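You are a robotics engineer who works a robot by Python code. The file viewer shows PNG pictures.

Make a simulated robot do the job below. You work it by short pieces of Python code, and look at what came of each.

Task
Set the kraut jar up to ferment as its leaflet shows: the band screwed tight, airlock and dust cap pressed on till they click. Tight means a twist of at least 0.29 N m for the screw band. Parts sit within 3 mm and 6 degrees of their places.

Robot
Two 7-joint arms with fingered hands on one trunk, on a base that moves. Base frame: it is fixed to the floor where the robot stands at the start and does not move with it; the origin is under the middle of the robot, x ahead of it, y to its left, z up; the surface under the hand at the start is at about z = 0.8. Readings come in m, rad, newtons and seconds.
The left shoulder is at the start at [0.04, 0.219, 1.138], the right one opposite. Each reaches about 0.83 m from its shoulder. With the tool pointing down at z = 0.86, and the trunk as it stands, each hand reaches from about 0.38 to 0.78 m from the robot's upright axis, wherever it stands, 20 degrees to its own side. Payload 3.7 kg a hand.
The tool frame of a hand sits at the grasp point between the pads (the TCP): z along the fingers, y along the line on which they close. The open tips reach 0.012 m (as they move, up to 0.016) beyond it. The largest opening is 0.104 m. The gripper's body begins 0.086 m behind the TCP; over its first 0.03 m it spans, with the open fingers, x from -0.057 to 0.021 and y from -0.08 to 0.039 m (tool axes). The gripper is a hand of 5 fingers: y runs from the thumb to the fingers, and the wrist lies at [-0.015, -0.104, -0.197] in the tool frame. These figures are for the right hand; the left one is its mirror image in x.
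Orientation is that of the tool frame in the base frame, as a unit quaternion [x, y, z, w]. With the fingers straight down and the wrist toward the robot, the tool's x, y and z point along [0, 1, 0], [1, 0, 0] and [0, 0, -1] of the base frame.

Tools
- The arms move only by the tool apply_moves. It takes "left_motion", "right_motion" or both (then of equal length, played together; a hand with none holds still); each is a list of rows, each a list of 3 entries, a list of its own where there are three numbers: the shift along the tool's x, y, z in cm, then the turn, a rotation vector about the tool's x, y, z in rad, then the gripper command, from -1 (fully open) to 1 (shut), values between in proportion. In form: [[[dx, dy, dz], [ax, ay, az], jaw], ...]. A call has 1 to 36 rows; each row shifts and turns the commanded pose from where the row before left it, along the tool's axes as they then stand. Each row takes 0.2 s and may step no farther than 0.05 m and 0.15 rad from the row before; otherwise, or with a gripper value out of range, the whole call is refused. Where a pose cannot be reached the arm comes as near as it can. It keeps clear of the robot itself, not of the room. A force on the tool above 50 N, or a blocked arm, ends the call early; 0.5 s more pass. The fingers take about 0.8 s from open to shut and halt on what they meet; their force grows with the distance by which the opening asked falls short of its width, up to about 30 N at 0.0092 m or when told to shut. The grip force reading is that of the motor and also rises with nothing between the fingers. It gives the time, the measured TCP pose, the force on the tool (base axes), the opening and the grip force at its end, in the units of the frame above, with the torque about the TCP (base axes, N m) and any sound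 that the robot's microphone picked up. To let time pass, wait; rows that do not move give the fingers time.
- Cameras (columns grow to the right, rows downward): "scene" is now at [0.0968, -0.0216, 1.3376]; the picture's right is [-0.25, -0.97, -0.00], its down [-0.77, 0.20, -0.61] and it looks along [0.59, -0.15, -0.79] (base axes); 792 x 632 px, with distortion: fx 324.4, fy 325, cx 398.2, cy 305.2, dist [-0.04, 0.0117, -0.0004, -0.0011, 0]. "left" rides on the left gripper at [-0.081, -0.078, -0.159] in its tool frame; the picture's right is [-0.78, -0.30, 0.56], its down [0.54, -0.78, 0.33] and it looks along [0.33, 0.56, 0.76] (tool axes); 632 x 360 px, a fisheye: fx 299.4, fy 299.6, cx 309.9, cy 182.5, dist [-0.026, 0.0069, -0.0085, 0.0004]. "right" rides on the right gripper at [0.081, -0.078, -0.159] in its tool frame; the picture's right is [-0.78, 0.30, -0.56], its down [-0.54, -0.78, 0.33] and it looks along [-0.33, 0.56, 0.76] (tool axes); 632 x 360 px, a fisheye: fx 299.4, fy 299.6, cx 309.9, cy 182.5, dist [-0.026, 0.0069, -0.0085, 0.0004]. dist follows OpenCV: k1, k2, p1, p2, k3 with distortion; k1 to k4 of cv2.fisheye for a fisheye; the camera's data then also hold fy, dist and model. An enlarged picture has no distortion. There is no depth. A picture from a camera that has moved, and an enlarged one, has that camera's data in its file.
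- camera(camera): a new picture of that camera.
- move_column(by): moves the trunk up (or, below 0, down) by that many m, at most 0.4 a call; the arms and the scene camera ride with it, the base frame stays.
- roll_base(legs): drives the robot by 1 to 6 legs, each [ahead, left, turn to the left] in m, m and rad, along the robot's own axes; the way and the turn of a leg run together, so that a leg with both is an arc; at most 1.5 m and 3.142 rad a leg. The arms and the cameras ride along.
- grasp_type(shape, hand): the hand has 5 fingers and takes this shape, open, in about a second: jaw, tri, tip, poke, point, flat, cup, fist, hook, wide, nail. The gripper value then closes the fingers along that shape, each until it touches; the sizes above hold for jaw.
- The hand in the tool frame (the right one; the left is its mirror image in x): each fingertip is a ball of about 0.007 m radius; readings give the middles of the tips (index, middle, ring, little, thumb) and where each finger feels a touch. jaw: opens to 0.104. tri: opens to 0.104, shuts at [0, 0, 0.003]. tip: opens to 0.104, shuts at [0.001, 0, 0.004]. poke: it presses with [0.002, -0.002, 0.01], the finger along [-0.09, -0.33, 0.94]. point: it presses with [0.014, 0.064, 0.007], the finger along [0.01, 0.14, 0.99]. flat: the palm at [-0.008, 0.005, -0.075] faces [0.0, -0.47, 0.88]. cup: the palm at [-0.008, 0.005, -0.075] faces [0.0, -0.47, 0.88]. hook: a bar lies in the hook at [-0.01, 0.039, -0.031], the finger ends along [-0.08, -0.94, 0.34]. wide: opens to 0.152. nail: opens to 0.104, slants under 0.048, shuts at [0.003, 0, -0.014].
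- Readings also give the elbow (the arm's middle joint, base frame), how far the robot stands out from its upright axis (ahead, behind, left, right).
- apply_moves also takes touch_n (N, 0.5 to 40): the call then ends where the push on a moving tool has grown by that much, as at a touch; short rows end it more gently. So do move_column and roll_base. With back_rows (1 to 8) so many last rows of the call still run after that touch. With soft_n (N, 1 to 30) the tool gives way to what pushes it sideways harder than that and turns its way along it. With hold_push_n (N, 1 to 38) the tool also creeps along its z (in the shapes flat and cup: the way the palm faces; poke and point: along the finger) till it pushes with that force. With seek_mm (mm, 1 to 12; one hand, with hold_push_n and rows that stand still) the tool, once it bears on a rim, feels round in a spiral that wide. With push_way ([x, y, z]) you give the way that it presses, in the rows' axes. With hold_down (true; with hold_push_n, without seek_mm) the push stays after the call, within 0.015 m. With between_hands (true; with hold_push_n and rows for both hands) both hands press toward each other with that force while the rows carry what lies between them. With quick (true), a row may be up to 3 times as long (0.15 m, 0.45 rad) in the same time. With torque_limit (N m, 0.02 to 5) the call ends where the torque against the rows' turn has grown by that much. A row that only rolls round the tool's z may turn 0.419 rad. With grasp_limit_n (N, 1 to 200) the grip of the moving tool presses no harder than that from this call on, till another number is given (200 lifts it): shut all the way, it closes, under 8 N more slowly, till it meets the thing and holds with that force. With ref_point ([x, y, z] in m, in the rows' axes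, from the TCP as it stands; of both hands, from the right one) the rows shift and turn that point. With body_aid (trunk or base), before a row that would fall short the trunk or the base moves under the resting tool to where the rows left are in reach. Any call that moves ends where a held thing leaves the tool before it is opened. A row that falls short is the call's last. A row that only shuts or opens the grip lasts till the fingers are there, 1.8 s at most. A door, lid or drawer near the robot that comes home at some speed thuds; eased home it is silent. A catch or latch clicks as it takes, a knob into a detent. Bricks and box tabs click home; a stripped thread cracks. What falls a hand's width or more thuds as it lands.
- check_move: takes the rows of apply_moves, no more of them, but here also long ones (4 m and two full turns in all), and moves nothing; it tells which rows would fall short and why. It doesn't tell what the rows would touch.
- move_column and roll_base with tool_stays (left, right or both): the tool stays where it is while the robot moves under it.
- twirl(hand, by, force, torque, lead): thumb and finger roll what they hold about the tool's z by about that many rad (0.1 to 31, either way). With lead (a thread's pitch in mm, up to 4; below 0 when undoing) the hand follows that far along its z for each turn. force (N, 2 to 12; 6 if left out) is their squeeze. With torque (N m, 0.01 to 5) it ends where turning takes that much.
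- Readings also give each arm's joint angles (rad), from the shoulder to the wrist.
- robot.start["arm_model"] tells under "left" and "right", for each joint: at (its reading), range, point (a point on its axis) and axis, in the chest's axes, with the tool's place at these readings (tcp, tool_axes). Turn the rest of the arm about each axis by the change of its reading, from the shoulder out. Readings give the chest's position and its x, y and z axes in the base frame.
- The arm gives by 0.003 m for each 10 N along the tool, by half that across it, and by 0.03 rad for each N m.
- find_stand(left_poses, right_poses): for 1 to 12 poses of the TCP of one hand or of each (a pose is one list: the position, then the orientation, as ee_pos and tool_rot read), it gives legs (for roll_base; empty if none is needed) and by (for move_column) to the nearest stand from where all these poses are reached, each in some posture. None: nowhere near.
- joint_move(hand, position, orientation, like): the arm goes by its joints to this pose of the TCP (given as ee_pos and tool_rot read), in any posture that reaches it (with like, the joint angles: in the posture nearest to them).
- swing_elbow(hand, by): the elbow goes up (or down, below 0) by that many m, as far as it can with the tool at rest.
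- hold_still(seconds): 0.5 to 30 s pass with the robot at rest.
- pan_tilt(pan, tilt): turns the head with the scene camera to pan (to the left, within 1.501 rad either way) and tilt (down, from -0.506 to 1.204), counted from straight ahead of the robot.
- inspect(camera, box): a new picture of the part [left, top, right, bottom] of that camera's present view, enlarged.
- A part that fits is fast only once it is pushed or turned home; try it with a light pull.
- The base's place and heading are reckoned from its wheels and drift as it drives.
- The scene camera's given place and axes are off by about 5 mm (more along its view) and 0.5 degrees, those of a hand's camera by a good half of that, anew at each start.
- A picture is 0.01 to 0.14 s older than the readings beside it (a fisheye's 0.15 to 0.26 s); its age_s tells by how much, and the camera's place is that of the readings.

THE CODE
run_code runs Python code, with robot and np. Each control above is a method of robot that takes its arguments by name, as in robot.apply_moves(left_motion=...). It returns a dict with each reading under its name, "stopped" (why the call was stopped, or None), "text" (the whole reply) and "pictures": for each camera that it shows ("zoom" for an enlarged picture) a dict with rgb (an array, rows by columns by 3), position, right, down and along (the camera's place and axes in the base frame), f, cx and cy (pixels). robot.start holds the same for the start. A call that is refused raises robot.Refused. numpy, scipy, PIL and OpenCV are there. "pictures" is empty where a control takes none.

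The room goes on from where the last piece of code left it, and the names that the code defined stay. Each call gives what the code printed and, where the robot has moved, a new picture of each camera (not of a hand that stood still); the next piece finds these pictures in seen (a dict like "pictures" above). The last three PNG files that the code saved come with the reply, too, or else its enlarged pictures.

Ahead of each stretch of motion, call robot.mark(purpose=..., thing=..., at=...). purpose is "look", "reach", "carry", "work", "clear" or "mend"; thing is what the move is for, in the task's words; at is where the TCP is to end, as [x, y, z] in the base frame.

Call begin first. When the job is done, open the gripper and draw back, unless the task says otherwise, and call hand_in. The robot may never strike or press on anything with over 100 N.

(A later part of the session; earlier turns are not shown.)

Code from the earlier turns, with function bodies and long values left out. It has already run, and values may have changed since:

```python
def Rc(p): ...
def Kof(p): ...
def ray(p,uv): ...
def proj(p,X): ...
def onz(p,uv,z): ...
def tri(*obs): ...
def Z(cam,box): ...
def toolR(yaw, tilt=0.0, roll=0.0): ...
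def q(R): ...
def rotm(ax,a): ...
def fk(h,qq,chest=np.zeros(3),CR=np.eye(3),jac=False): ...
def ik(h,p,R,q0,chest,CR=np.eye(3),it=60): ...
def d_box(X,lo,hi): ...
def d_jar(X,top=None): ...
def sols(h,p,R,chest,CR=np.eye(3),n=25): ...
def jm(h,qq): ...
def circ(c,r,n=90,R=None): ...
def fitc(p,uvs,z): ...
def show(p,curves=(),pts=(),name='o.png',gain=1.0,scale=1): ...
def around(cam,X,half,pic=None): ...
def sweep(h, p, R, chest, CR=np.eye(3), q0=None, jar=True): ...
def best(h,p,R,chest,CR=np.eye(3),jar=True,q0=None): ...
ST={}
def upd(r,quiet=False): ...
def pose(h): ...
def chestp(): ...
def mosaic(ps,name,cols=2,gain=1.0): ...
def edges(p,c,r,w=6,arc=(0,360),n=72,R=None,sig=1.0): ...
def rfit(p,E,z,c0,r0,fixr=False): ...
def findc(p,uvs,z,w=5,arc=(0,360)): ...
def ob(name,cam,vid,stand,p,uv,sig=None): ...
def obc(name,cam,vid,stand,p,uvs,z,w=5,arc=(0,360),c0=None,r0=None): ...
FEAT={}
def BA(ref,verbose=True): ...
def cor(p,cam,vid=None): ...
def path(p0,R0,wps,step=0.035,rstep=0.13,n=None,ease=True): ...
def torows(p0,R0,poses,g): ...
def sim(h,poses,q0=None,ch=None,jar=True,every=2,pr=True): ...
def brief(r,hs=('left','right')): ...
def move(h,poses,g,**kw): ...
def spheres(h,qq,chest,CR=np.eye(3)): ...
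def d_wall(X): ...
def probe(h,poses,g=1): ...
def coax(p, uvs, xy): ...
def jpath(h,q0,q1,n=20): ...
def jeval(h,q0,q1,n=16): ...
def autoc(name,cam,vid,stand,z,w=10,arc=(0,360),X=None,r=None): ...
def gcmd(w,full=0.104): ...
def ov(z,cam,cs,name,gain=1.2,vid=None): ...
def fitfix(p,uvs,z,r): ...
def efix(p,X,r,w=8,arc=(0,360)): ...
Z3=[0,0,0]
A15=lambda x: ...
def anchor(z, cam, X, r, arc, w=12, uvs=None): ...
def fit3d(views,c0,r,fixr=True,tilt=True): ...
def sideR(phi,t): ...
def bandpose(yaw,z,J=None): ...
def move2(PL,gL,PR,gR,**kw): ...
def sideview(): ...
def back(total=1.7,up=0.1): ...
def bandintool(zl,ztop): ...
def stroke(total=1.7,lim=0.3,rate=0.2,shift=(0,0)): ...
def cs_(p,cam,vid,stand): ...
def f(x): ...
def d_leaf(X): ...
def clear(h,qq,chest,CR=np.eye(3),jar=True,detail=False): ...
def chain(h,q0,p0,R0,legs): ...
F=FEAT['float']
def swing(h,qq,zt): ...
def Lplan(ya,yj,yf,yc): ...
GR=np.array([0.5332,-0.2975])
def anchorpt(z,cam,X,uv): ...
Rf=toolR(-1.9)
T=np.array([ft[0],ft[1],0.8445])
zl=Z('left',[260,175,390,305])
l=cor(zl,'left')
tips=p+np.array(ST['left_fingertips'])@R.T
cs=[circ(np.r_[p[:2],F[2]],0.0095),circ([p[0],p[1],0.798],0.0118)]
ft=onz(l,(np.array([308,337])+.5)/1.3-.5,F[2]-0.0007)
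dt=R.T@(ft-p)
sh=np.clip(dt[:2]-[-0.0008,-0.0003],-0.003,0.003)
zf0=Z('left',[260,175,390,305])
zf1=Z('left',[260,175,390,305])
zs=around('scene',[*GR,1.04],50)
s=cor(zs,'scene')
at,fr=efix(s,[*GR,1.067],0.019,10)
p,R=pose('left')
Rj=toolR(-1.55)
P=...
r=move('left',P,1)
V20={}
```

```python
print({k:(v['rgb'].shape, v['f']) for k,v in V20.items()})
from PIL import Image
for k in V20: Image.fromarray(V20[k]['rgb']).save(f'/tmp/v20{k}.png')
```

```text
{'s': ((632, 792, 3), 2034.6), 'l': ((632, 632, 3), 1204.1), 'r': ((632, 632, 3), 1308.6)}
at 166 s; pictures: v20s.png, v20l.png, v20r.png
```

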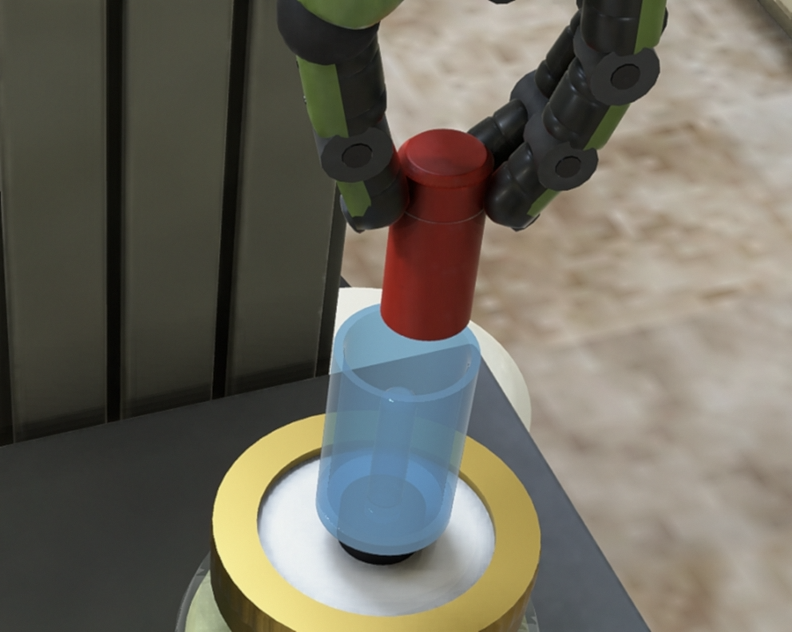

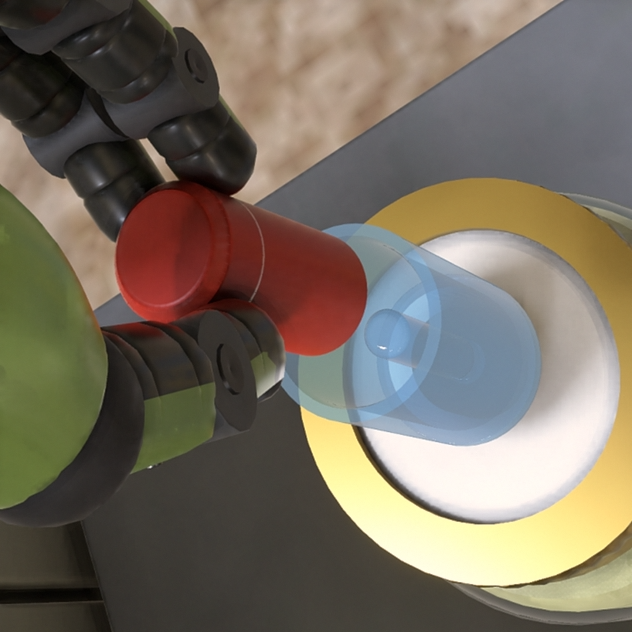

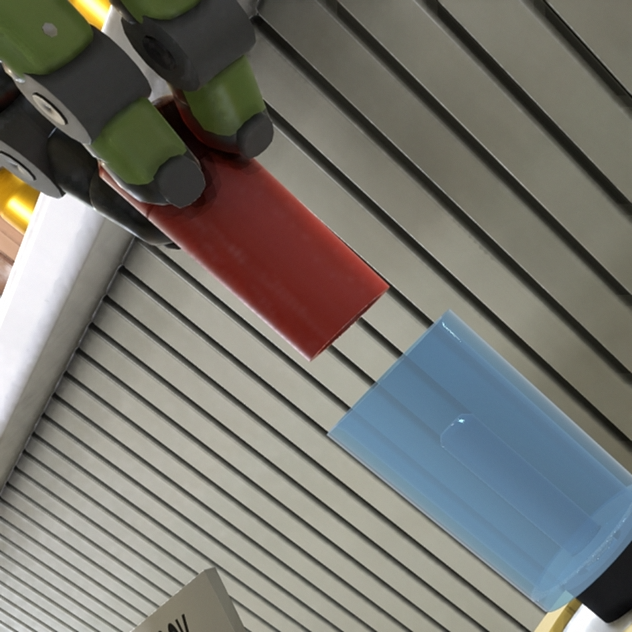

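```python
s,l,r_=V20['s'],V20['l'],V20['r']
for k in V20: print(k,np.round(V20[k]['position'],4),np.round(V20[k]['along'],3))
AT,e=tri((s,(407,352)),(r_,(388,372)),(l,(361,322)));print('airlock top',AT.round(4),e)
uvs_s=[(383,320),(398,333),(425,339),(450,335),(468,321)]
uvs_l=[(340,241),(360,262),(367,290),(358,322),(338,346),(312,355)]
for z in (1.076,1.078,1.080,1.082):
    cs=fitfix(s,uvs_s,z,0.0118);cl=fitfix(l,uvs_l,z,0.0118)
    print(z,cs[0].round(4),cs[1],cl[0].round(4),cl[1],proj(r_,[*cs[0],z]).round(0),proj(r_,[*cl[0],z]).round(0))
for k,uv in (('s',(407,352)),('l',(361,322))): print(k,onz(V20[k],uv,AT[2]).round(4))
print(proj(r_,AT))
```

```text
s [ 0.1763 -0.133   1.4195] [ 0.592 -0.148 -0.792]
l [ 0.4531 -0.2221  1.2853] [ 0.342 -0.547 -0.764]
r [ 0.3977 -0.5962  1.0769] [ 0.457  0.731 -0.507]
airlock top [ 0.5324 -0.2976  1.068 ] [0.0037, 0.0021, 0.0029]
1.076 [ 0.5344 -0.3043] 0.0002 [ 0.5387 -0.3023] 0.0002 [[375. 338.]] [[385. 328.]]
1.078 [ 0.5324 -0.3033] 0.0002 [ 0.538  -0.3016] 0.0003 [[360. 338.]] [[374. 324.]]
1.08 [ 0.5304 -0.3024] 0.0002 [ 0.5373 -0.3009] 0.0004 [[344. 339.]] [[363. 320.]]
1.082 [ 0.5284 -0.3014] 0.0003 [ 0.5366 -0.3003] 0.0004 [[328. 339.]] [[351. 315.]]
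s [ 0.5279 -0.2986  1.068 ]
l [ 0.5342 -0.2953  1.068 ]
[[392.4889 381.4876]]
at 166 s; pictures: none, as the robot has not moved
```

```python
s,l,r_=cor(V20['s'],'scene'),cor(V20['l'],'left'),cor(V20['r'],'right')
AT,e=tri((s,(407,352)),(r_,(388,372)),(l,(361,322)));print('airlock top',AT.round(4),e)
for z in (1.076,1.078,1.080,1.082):
    cs=fitfix(s,uvs_s,z,0.0118);cl=fitfix(l,uvs_l,z,0.0118)
    print(z,cs[0].round(4),cs[1],cl[0].round(4),cl[1],proj(r_,[*cs[0],z]).round(0),proj(r_,[*cl[0],z]).round(0))
for p_,uv in ((s,(407,352)),(l,(361,322))): print(onz(p_,uv,AT[2]).round(4))
print(proj(r_,AT))
FB,e=tri((s,(426,310)),(r_,(350,324)),(l,tuple(proj(l,[*fitfix(l,uvs_l,1.08,0.0118)[0],1.08])[0])));print(FB.round(4),e)
FT,e=tri((s,(443,153)),(l,(163,248)));print(FT.round(4),e)
for nm,p_ in (('s',s),('l',l),('r',r_)):
    show(p_,[circ(AT,0.019),circ(FB,0.0118),circ(FT,0.0118)],name=f'/tmp/o{nm}.png')
```

```text
airlock top [ 0.5329 -0.2951  1.0671] [0.001, 0.0008, 0.0015]
1.076 [ 0.5389 -0.3016] 0.0002 [ 0.5363 -0.3002] 0.0002 [[377. 317.]] [[368. 327.]]
1.078 [ 0.5369 -0.3006] 0.0002 [ 0.5356 -0.2996] 0.0003 [[362. 317.]] [[356. 323.]]
1.08 [ 0.5349 -0.2996] 0.0002 [ 0.5348 -0.2989] 0.0004 [[346. 318.]] [[345. 319.]]
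1.082 [ 0.5329 -0.2987] 0.0002 [ 0.5341 -0.2982] 0.0004 [[330. 318.]] [[333. 315.]]
[ 0.5332 -0.2962  1.0671]
[ 0.532  -0.2937  1.0671]
[[386.6996 375.6325]]
[ 0.5348 -0.2997  1.0789] [0.0007, 0.0005, 0.0006]
[ 0.5369 -0.299   1.1264] [0.0001, 0.0001]
at 166 s; pictures: os.png, ol.png, or.png
```

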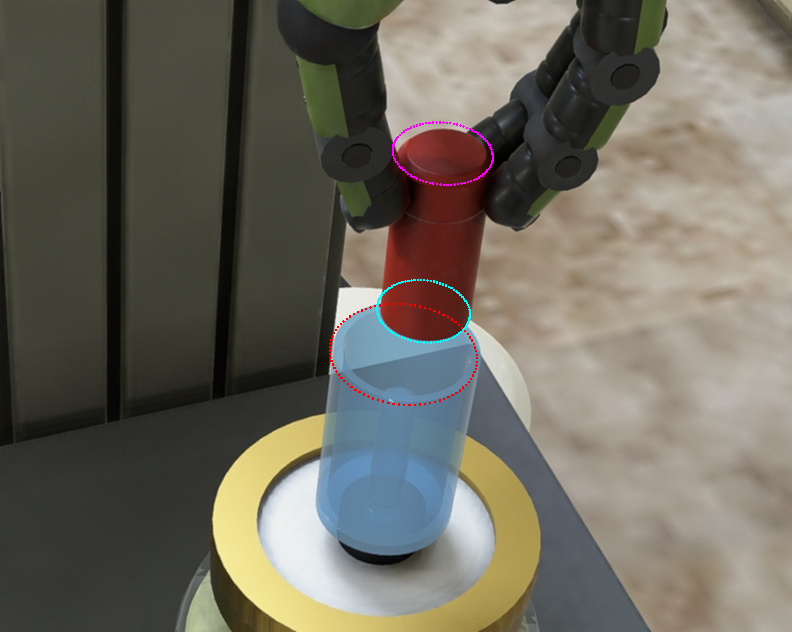

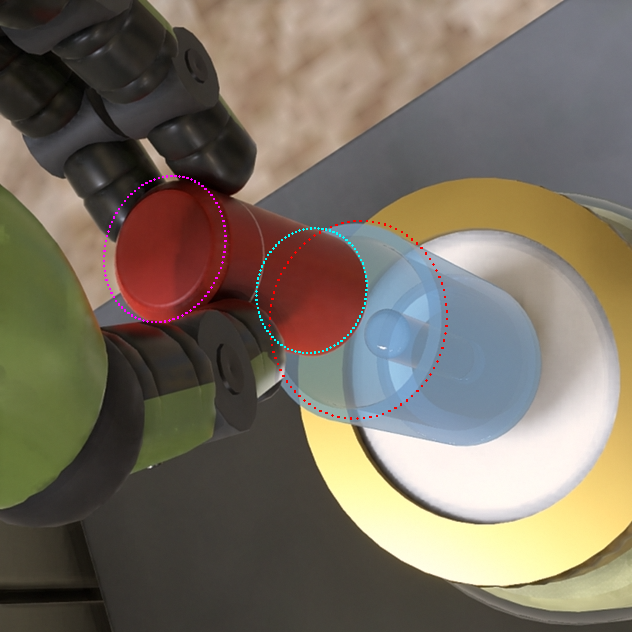

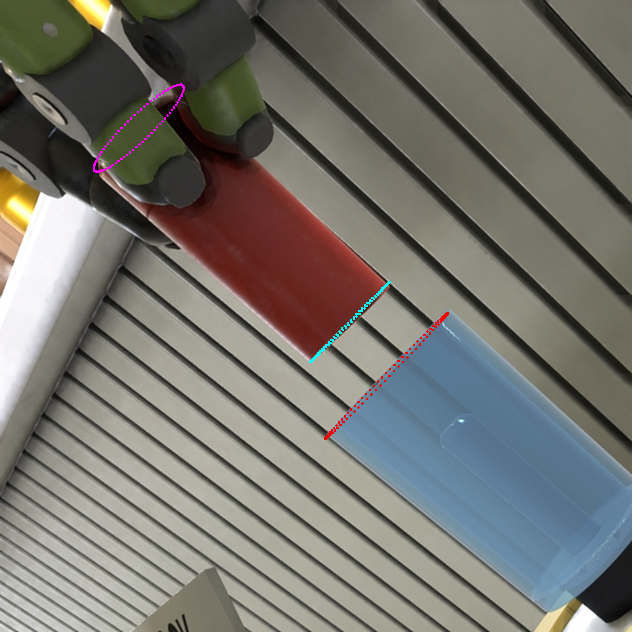

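```python
p,R=pose('left');print(p.round(4))
tgt=p+np.array([-0.0013,0.0037,0]);
robot.mark(purpose='carry',thing='float',at=[float(tgt[0]),float(tgt[1]),1.081])
w=path(p,R,[(np.r_[tgt[:2],1.116],R),(np.r_[tgt[:2],1.081],R)],step=0.005)
print(len(w))
r=move('left',w,1,touch_n=2)
V21={'s':around('scene',[0.533,-0.296,1.06],50),'l':around('left',[0.533,-0.296,1.06],60),'r':around('right',[0.533,-0.296,1.06],55)}
for k in V21: Image.fromarray(V21[k]['rgb']).save(f'/tmp/v21{k}.png')
```

```text
[ 0.5347 -0.2998  1.1245]
11
stopped: None t 168.6
left p [ 0.5318 -0.2945  1.082 ] yaw -1.553 z [ 0.002  0.002 -1.   ] F [0.1, -0.1, -0.2] M [-0.04, -0.01, 0.01] w 0.0141 g 4.1 q [1.763, -0.016, -1.646, 1.237, 2.002, -0.949, -0.382] elb [0.4291, 0.0849, 1.2767]
   left_touch : [[-0.0071, 0.0106, 0.0073], [0.0085, 0.0107, 0.004], None, None, [0.0011, -0.0113, 0.002]]
   left joints allow a turn about the tool's z of : [0.698, -1.222]
at 169 s; pictures: scene, left, v21s.png, v21l.png, v21r.png
```

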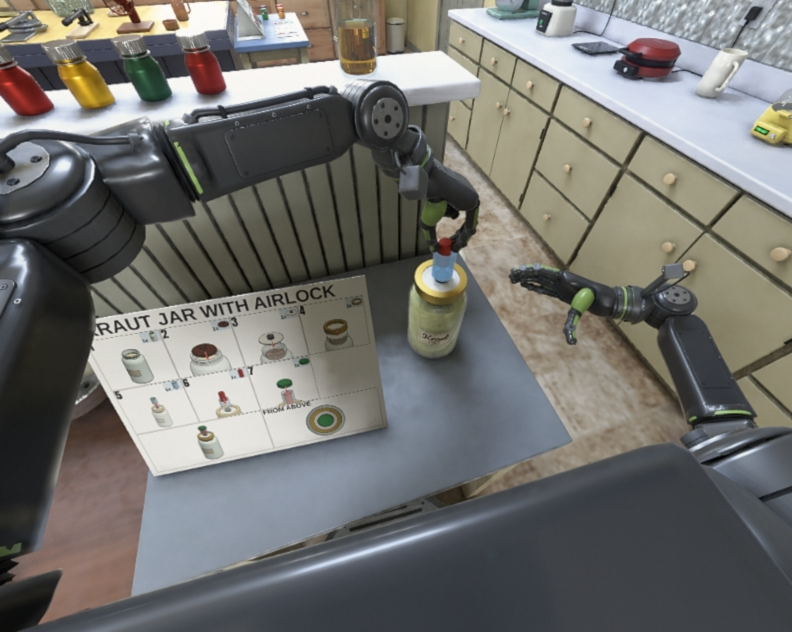

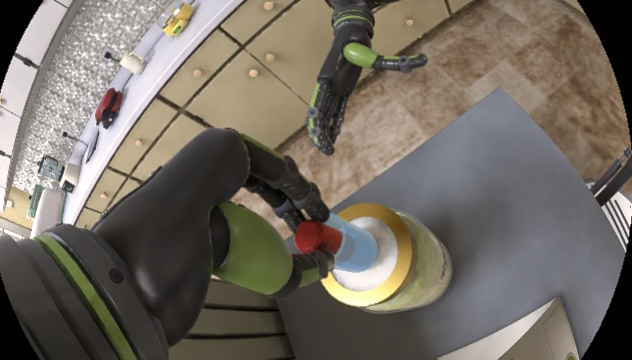

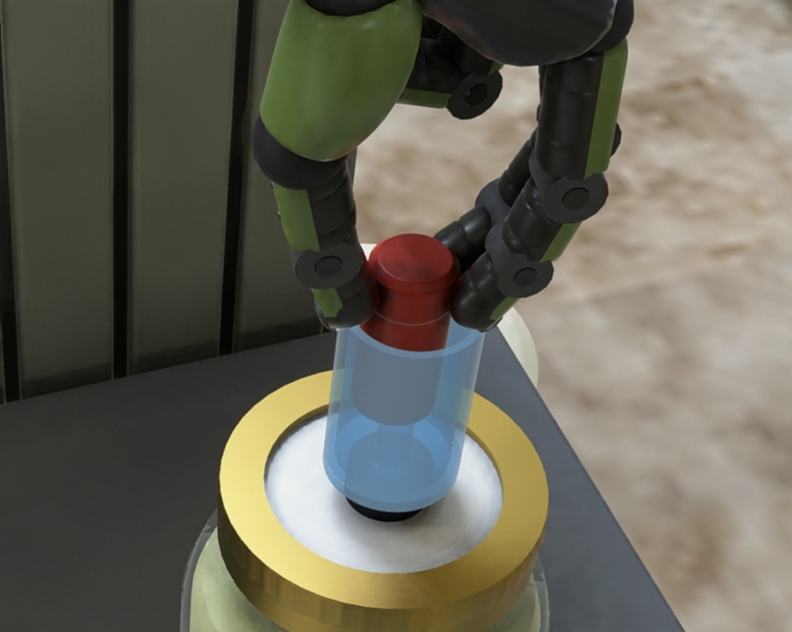

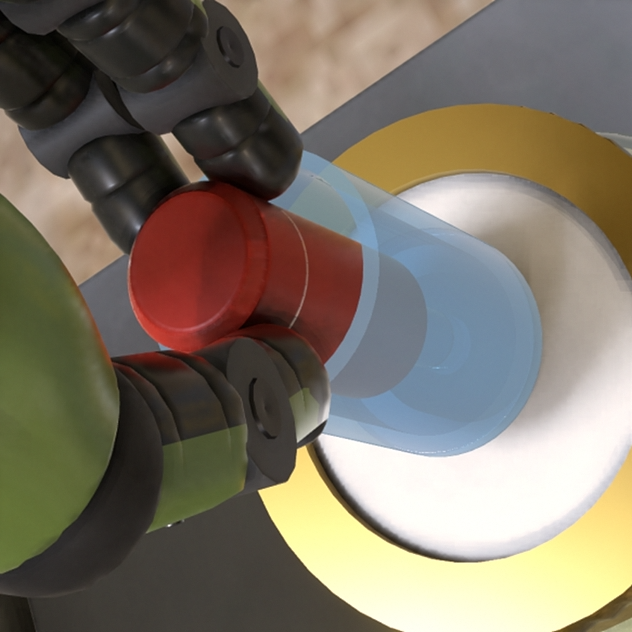

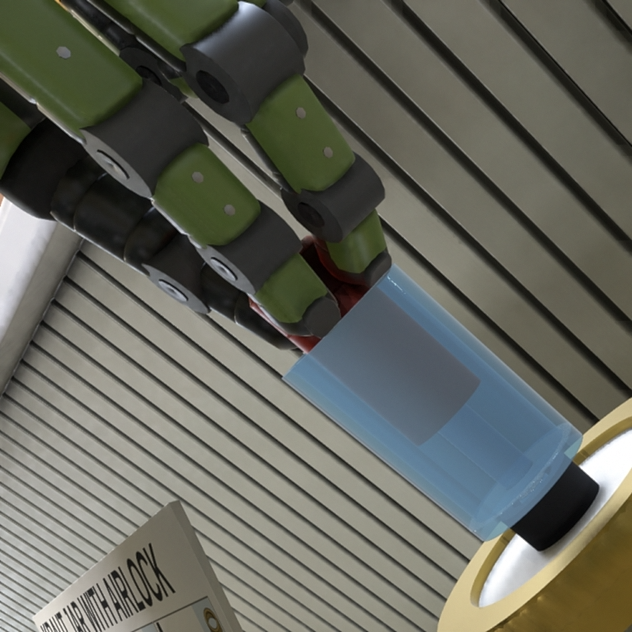

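```python
s,l,r_=cor(V21['s'],'scene'),cor(V21['l'],'left'),cor(V21['r'],'right')
ims=[]
for p_,box in ((s,(300,220,520,530)),(r_,(260,240,600,560))):
    im=Image.fromarray(np.clip((p_['rgb'].astype(float)-40)*1.6,0,255).astype(np.uint8)).crop(box);im=im.resize((im.width*3,im.height*3),Image.BICUBIC);ims.append(im)
ims[0].save('/tmp/a.png');ims[1].save('/tmp/b.png')
im=Image.fromarray(np.clip((l['rgb'].astype(float)-60)*1.6,0,255).astype(np.uint8)).crop((240,130,560,470));im.resize((960,1020),Image.BICUBIC).save('/tmp/c.png')
```

```text
at 169 s; pictures: a.png, b.png, c.png
```

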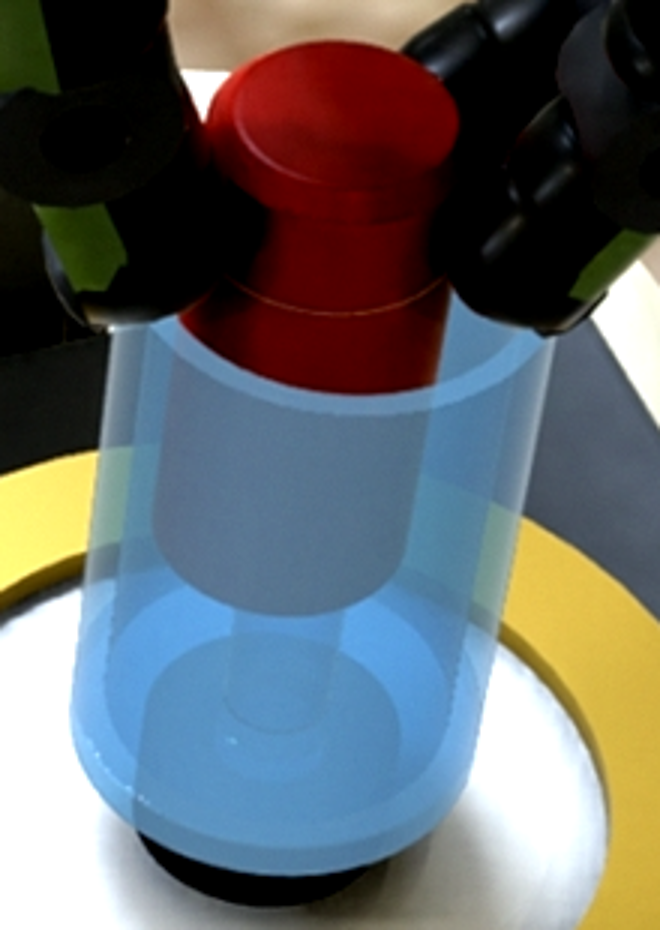

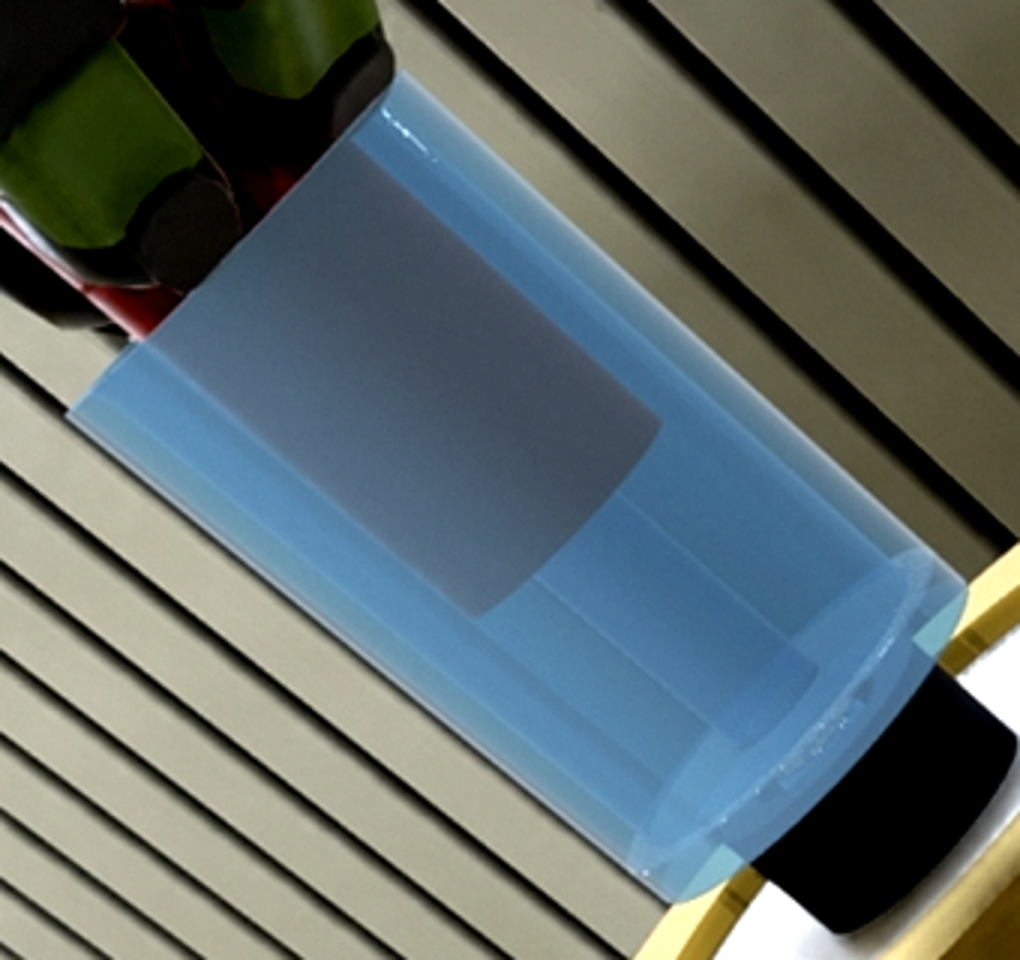

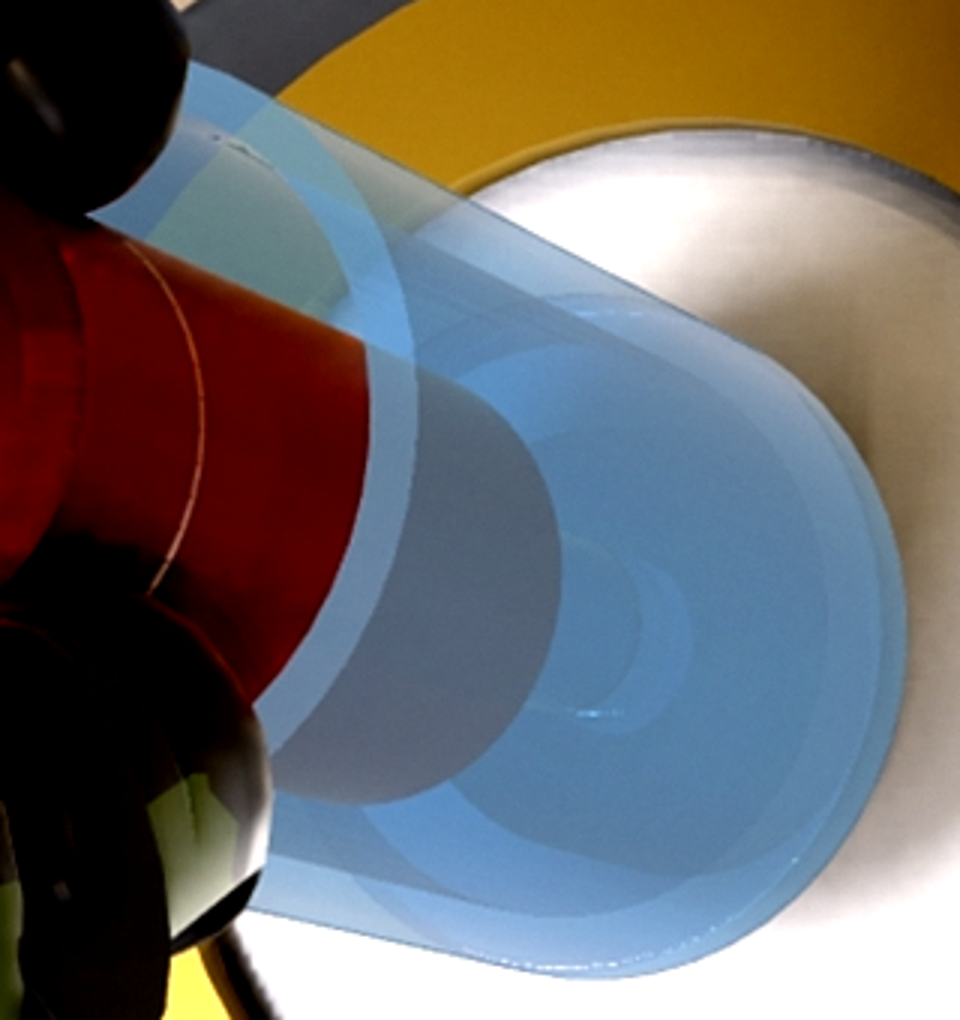

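```python
p,R=pose('left')
r=move('left',[(p+np.array([-0.0006,-0.0008,0.0001]),R),(p+np.array([-0.0012,-0.0016,0.0002]),R)],1)
def look3(X=[0.533,-0.296,1.06]):
    V={'s':around('scene',X,50),'l':around('left',X,60),'r':around('right',X,55)}
    for k,box,nm,off in (('s',(300,220,520,530),'a',40),('r',(260,240,600,560),'b',40),('l',(240,130,560,470),'c',60)):
        im=Image.fromarray(np.clip((V[k]['rgb'].astype(float)-off)*1.6,0,255).astype(np.uint8)).crop(box);im.resize((im.width*3,im.height*3),Image.BICUBIC).save(f'/tmp/{nm}.png')
    return V
V22=look3()
```

```text
stopped: None t 169.3
left p [ 0.5321 -0.2949  1.0808] yaw -1.553 z [-0.     0.002 -1.   ] F [0.1, -0.3, 0.3] M [0.03, -0.02, -0.03] w 0.0141 g 5.3 q [1.763, -0.017, -1.646, 1.237, 2.0, -0.949, -0.379] elb [0.4274, 0.0805, 1.2772]
   left_touch : [[-0.006, 0.0111, 0.0067], [0.0072, 0.0102, 0.0041], None, None, [0.0008, -0.0104, 0.0026]]
   left joints allow a turn about the tool's z of : [0.698, -1.222]
at 169 s; pictures: scene, a.png, b.png, c.png
```

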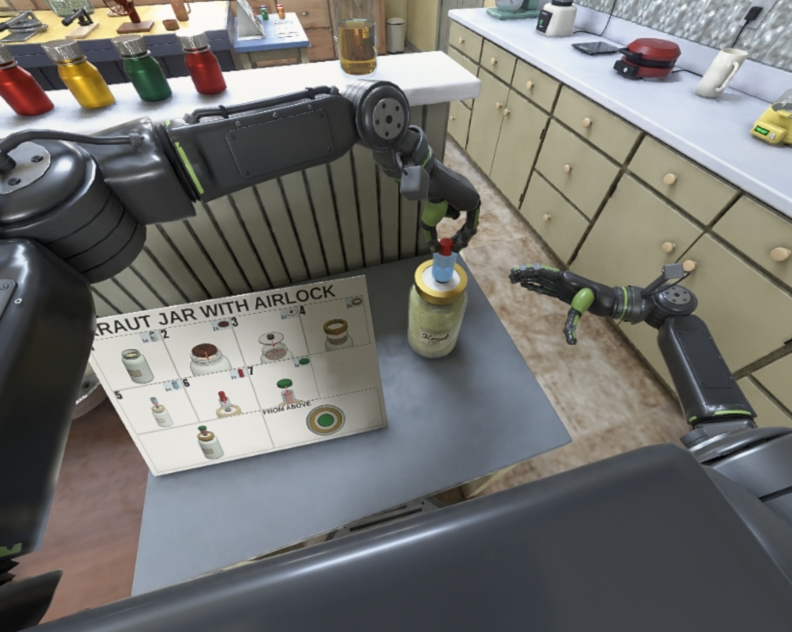

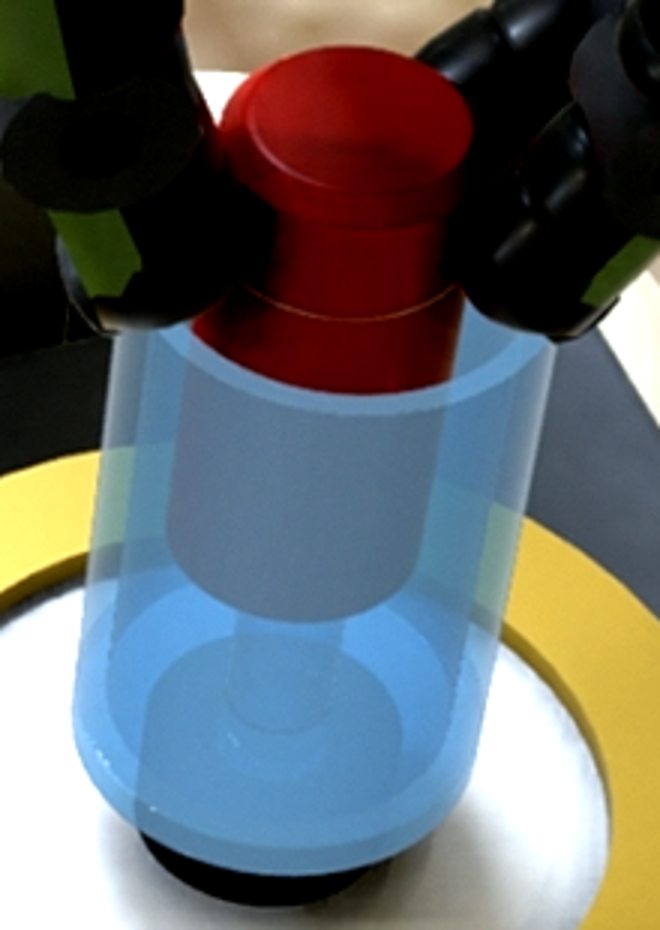

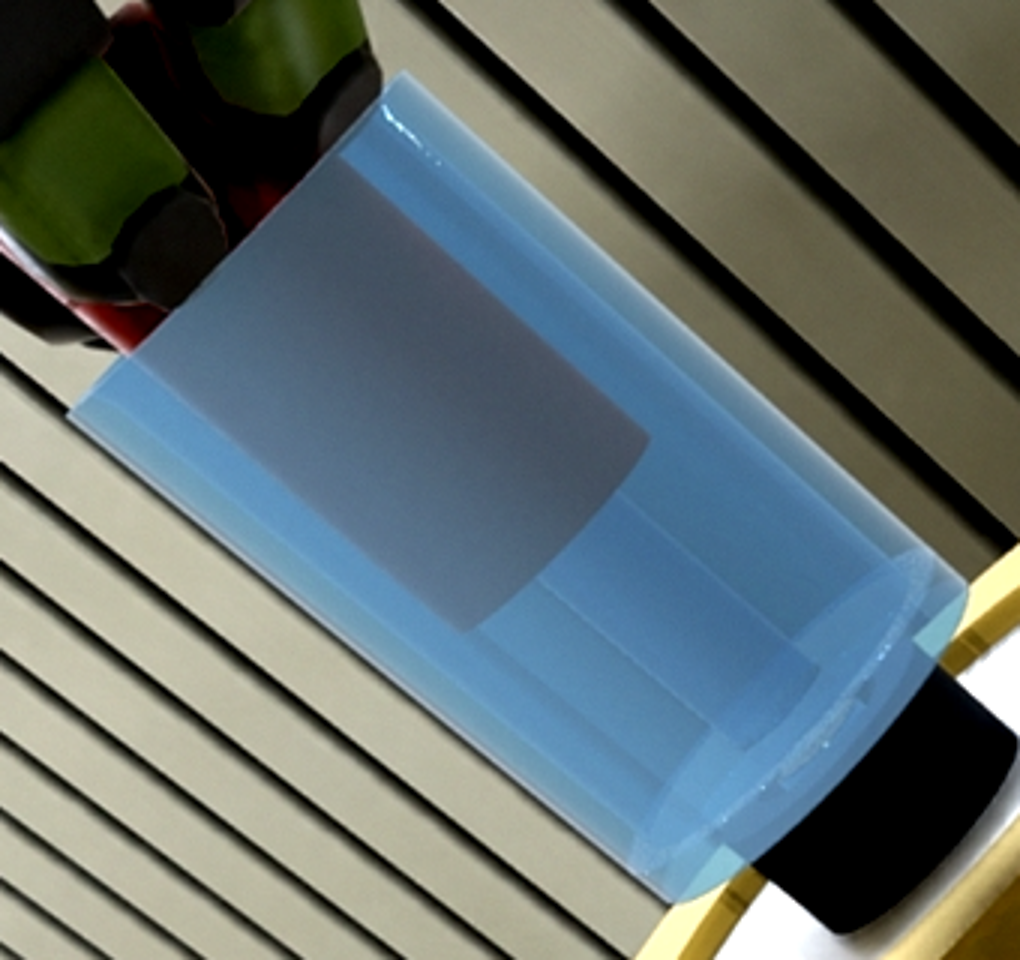

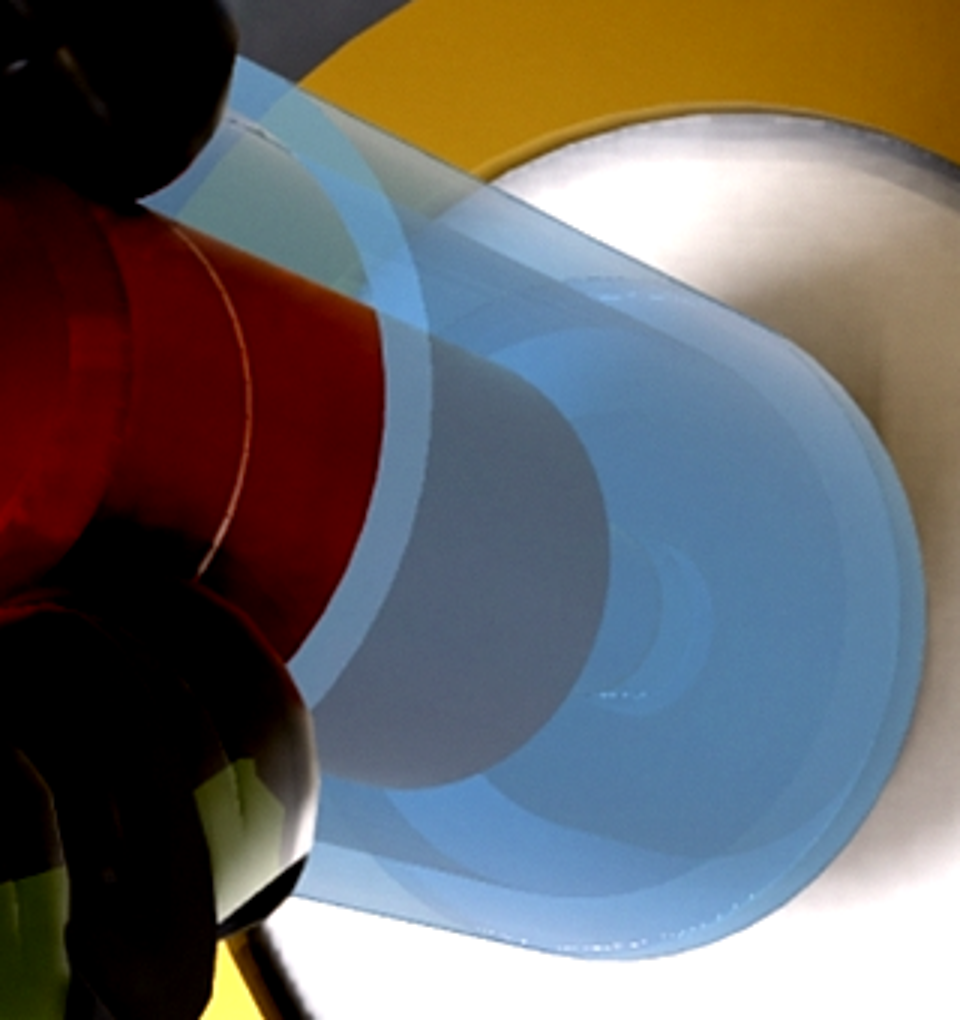

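```python
p,R=pose('left')
p1=p+np.array([0.0004,-0.0011,0.0002])
robot.mark(purpose='clear',thing='float',at=[float(x) for x in p1])
g=gcmd(0.036);print(g)
rows=torows(p,R,[(p1,R),(p1,R),(p1,R)],1)+[[[0,0,0],[0,0,0],g]]*2
r=upd(robot.apply_moves(left_motion=rows),True);brief(r,('left',));print(r['text'][-600:])
V23=look3()
```

```text
0.3076923076923077
stopped: None t 171.5
left p [ 0.5326 -0.2954  1.0812] yaw -1.553 z [ 0.002  0.004 -1.   ] F [-0.4, 1.4, -0.2] M [0.0, -0.01, -0.01] w 0.0349 g 0.1 q [1.763, -0.023, -1.644, 1.23, 2.0, -0.951, -0.38] elb [0.4268, 0.0798, 1.2778]
   left_mean force : [0.11, 0.15, 0.43]
   right_mean force : [0.08, -0.03, 0.2]
   left joints allow a turn about the tool's z of : [0.698, -1.222]
[[0.0057, 0.0822, -0.015], [-0.0111, 0.0828, -0.0133], [-0.0281, 0.0843, -0.0174], [-0.0451, 0.0767, -0.0363], [0.0004, -0.0836, -0.0159]]
right_joint angles: [-0.14, 0.757, 0.367, 1.492, 2.121, -1.389, -0.063]
right_elbow: [0.1056, -0.5528, 0.9978]
left joints allow a turn about the tool's z of: [0.698, -1.222]
trunk travel left (down, up): [-0.456, 0.015]
robot x, y, heading: [0.0801, -0.1094, -0.0]
stands out: [0.516, 0.301, 0.271, 0.606]
chest position: [0.0801, -0.1136, 1.22]
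chest axes: [[1.0, 0.0004, -0.002], [-0.0004, 1.0, 0.0024], [0.002, -0.0024, 1.0]]
head pan, tilt: [-0.248, 0.913]
at 171 s; pictures: scene, left, a.png, b.png, c.png
```

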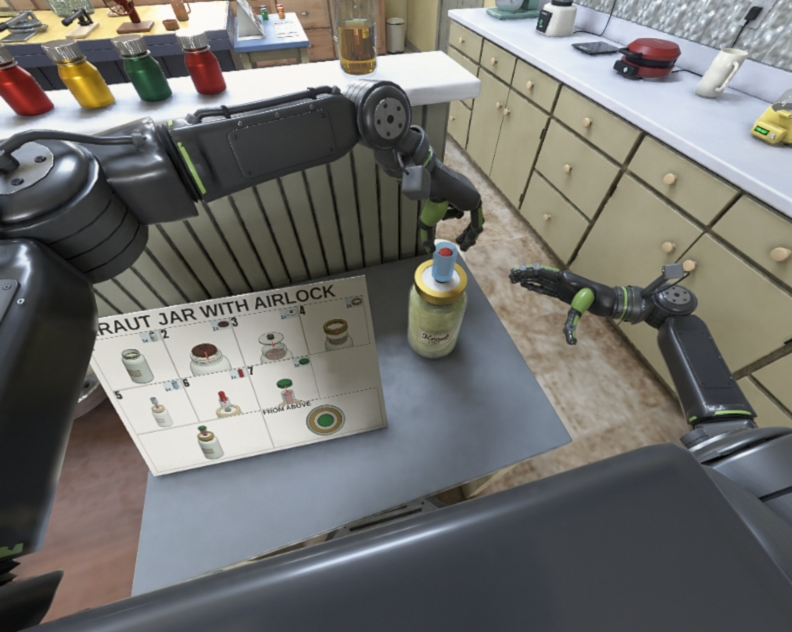

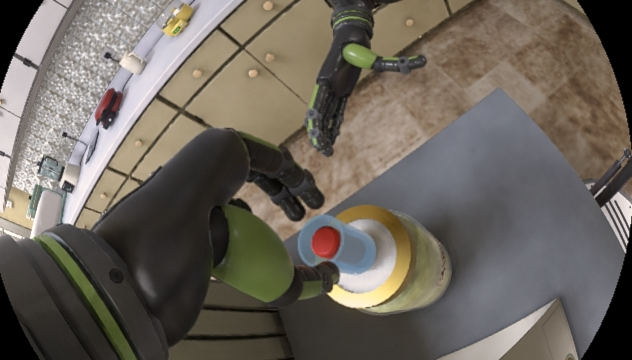

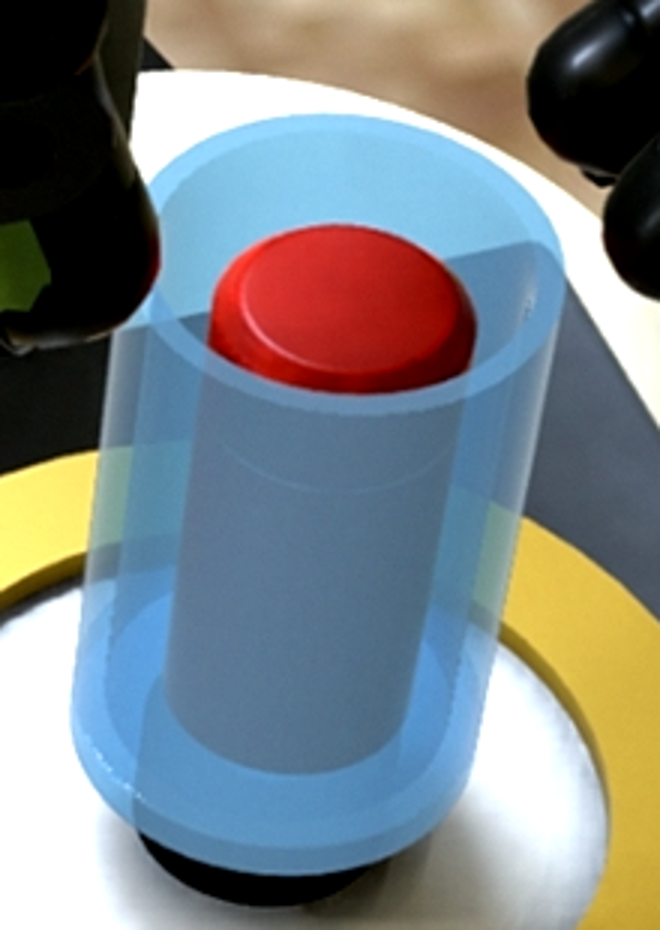

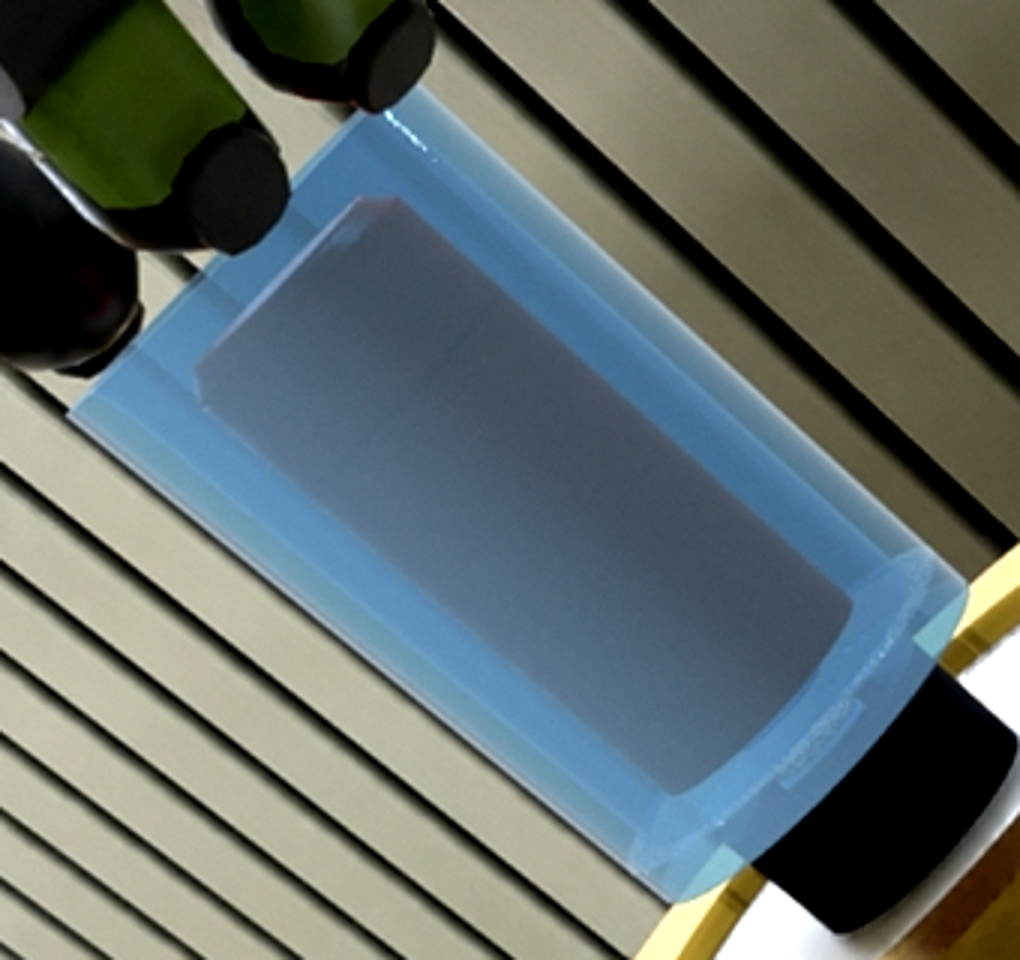

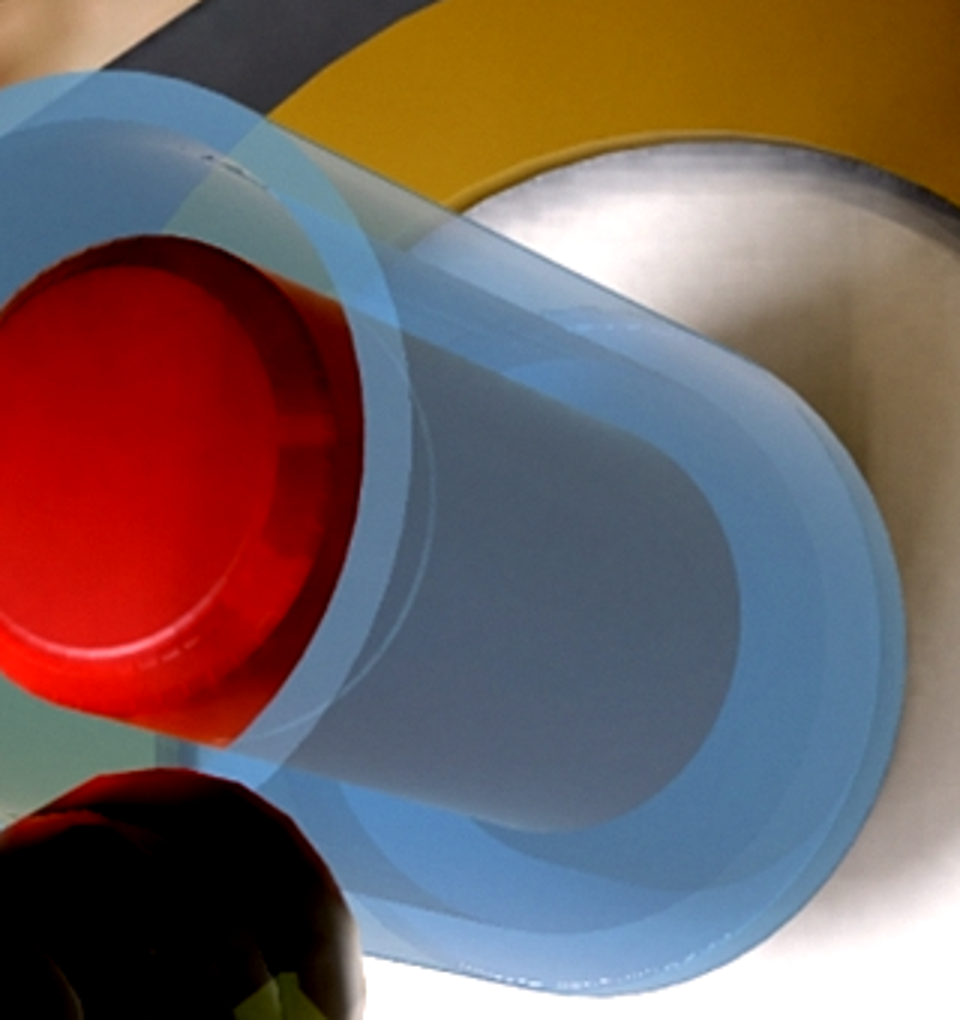

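```python
c,CR=chestp();cB=c.copy();cA=c+np.array([0.1,0,0])
def chain2(h,q0,p0,R0,legs,cc):
    out=[];qq=np.array(q0);p,R=p0,R0
    for nm,wps,jar in legs:
        P=path(p,R,wps);qs=sim(h,P,qq,ch=(cc,CR),jar=jar,pr=False);ds=[clear(h,x,cc,CR,jar,True) for x in qs]
        ok=all(np.linalg.norm(fk(h,x,cc,CR)[0]-pp[0])<0.002 for x,pp in zip(qs,P))
        mn={k:min(d[k] for d in ds) for k in ds[0]};qq=qs[-1];p,R=P[-1]
        print('  ',nm,ok,qq.round(2).tolist(),fk(h,qq,cc,CR)[2][3].round(2).tolist(),float(round(min(jm(h,x) for x in qs),2)),{a:b for a,b in mn.items() if b<0.05})
    return qq
p,R=pose('left');q0=np.array(ST['left_joint angles']);cap=FEAT['cap']
for yaw in (-1.55,-1.4,-1.25):
  Rc_=toolR(yaw)
  q1=chain2('left',q0,p,R,[('up',[(p+[0,0,0.04],R)],True)],cB)
  for ez in (None,1.35,1.39):
    print(yaw,ez)
    q2=q1 if ez is None else swing('left',q1,ez)
    p2=p+[0.1,0,0.04]
    q3=chain2('left',q2,p2,R,[('down',[(np.array([cap[0],cap[1]-0.02,1.03]),Rc_),(np.array([cap[0],cap[1],0.88]),Rc_),(np.array([cap[0],cap[1],0.812]),Rc_)],True)],cA)
    q4=chain2('left',q3,np.array([cap[0],cap[1],0.812]),Rc_,[('back A',[(np.array([cap[0],cap[1],0.88]),Rc_),(np.array([cap[0]-0.005,cap[1]-0.03,1.04]),Rc_),(np.array([0.60,-0.26,1.115]),Rj),(np.array([0.533,-0.296,1.11]),Rj),(np.array([0.533,-0.296,1.07]),Rj)],True)],cA)
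```

```text
up True [1.82, -0.04, -1.6, 1.17, 2.04, -1.03, -0.4] [0.43, 0.08, 1.3] 0.36 {}
-1.55 None
   down True [1.26, 0.33, -1.79, 1.29, 1.86, -0.67, -0.84] [0.51, 0.19, 1.12] 0.41 {'leaf': -0.008, 'top': 0.036}
   back A True [1.87, 0.03, -1.73, 1.64, 1.85, -0.76, 0.01] [0.52, 0.1, 1.31] 0.43 {'leaf': -0.0, 'top': 0.039}
-1.55 1.35
   down True [1.43, 0.27, -2.09, 1.29, 2.23, -0.51, -0.99] [0.52, 0.18, 1.17] 0.37 {'leaf': 0.028, 'top': 0.036}
   back A True [2.15, -0.06, -2.03, 1.64, 2.35, -0.48, -0.26] [0.49, 0.07, 1.38] 0.34 {'leaf': 0.03, 'top': 0.039}
-1.55 1.39
   down True [1.54, 0.19, -2.31, 1.29, 2.64, -0.41, -1.24] [0.53, 0.15, 1.2] 0.02 {'leaf': 0.029, 'top': 0.036}
   back A True [2.29, -0.14, -2.18, 1.64, 2.82, -0.39, -0.61] [0.46, 0.05, 1.42] 0.02 {'leaf': 0.03, 'top': 0.039}
   up True [1.82, -0.04, -1.6, 1.17, 2.04, -1.03, -0.4] [0.43, 0.08, 1.3] 0.36 {}
-1.4 None
   down True [1.31, 0.35, -1.88, 1.37, 1.75, -0.54, -0.55] [0.51, 0.2, 1.14] 0.41 {'leaf': 0.001}
   back A True [1.87, 0.03, -1.73, 1.64, 1.85, -0.76, 0.01] [0.52, 0.1, 1.31] 0.43 {'leaf': 0.009}
-1.4 1.35
   down True [1.5, 0.26, -2.2, 1.37, 2.17, -0.34, -0.74] [0.53, 0.17, 1.19] 0.35 {'leaf': 0.018}
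   back A True [2.15, -0.06, -2.03, 1.64, 2.35, -0.48, -0.26] [0.49, 0.07, 1.38] 0.34 {'leaf': 0.02}
-1.4 1.39
   down True [1.59, 0.18, -2.38, 1.37, 2.63, -0.25, -1.07] [0.53, 0.15, 1.21] 0.02 {'leaf': 0.018}
   back A True [2.29, -0.14, -2.18, 1.64, 2.82, -0.39, -0.61] [0.46, 0.05, 1.42] 0.02 {'leaf': 0.02}
   up True [1.82, -0.04, -1.6, 1.17, 2.04, -1.03, -0.4] [0.43, 0.08, 1.3] 0.36 {}
-1.25 None
   down True [1.39, 0.34, -2.01, 1.44, 1.56, -0.41, -0.17] [0.52, 0.2, 1.16] 0.41 {'leaf': 0.01}
   back A True [1.87, 0.03, -1.74, 1.64, 1.86, -0.75, 0.01] [0.52, 0.1, 1.31] 0.43 {'leaf': 0.012}
-1.25 1.35
   down True [1.6, 0.19, -2.38, 1.44, 2.11, -0.14, -0.43] [0.53, 0.15, 1.22] 0.18 {'leaf': 0.01}
   back A True [2.14, -0.06, -2.02, 1.64, 2.34, -0.49, -0.25] [0.49, 0.07, 1.38] 0.18 {'leaf': 0.012}
-1.25 1.39
   down True [1.65, 0.14, -2.47, 1.44, 2.64, -0.09, -0.88] [0.53, 0.14, 1.23] 0.02 {'leaf': 0.01}
   back A True [2.29, -0.14, -2.18, 1.64, 2.82, -0.39, -0.61] [0.46, 0.05, 1.42] 0.02 {'leaf': 0.012}
at 171 s; pictures: none, as the robot has not moved
```

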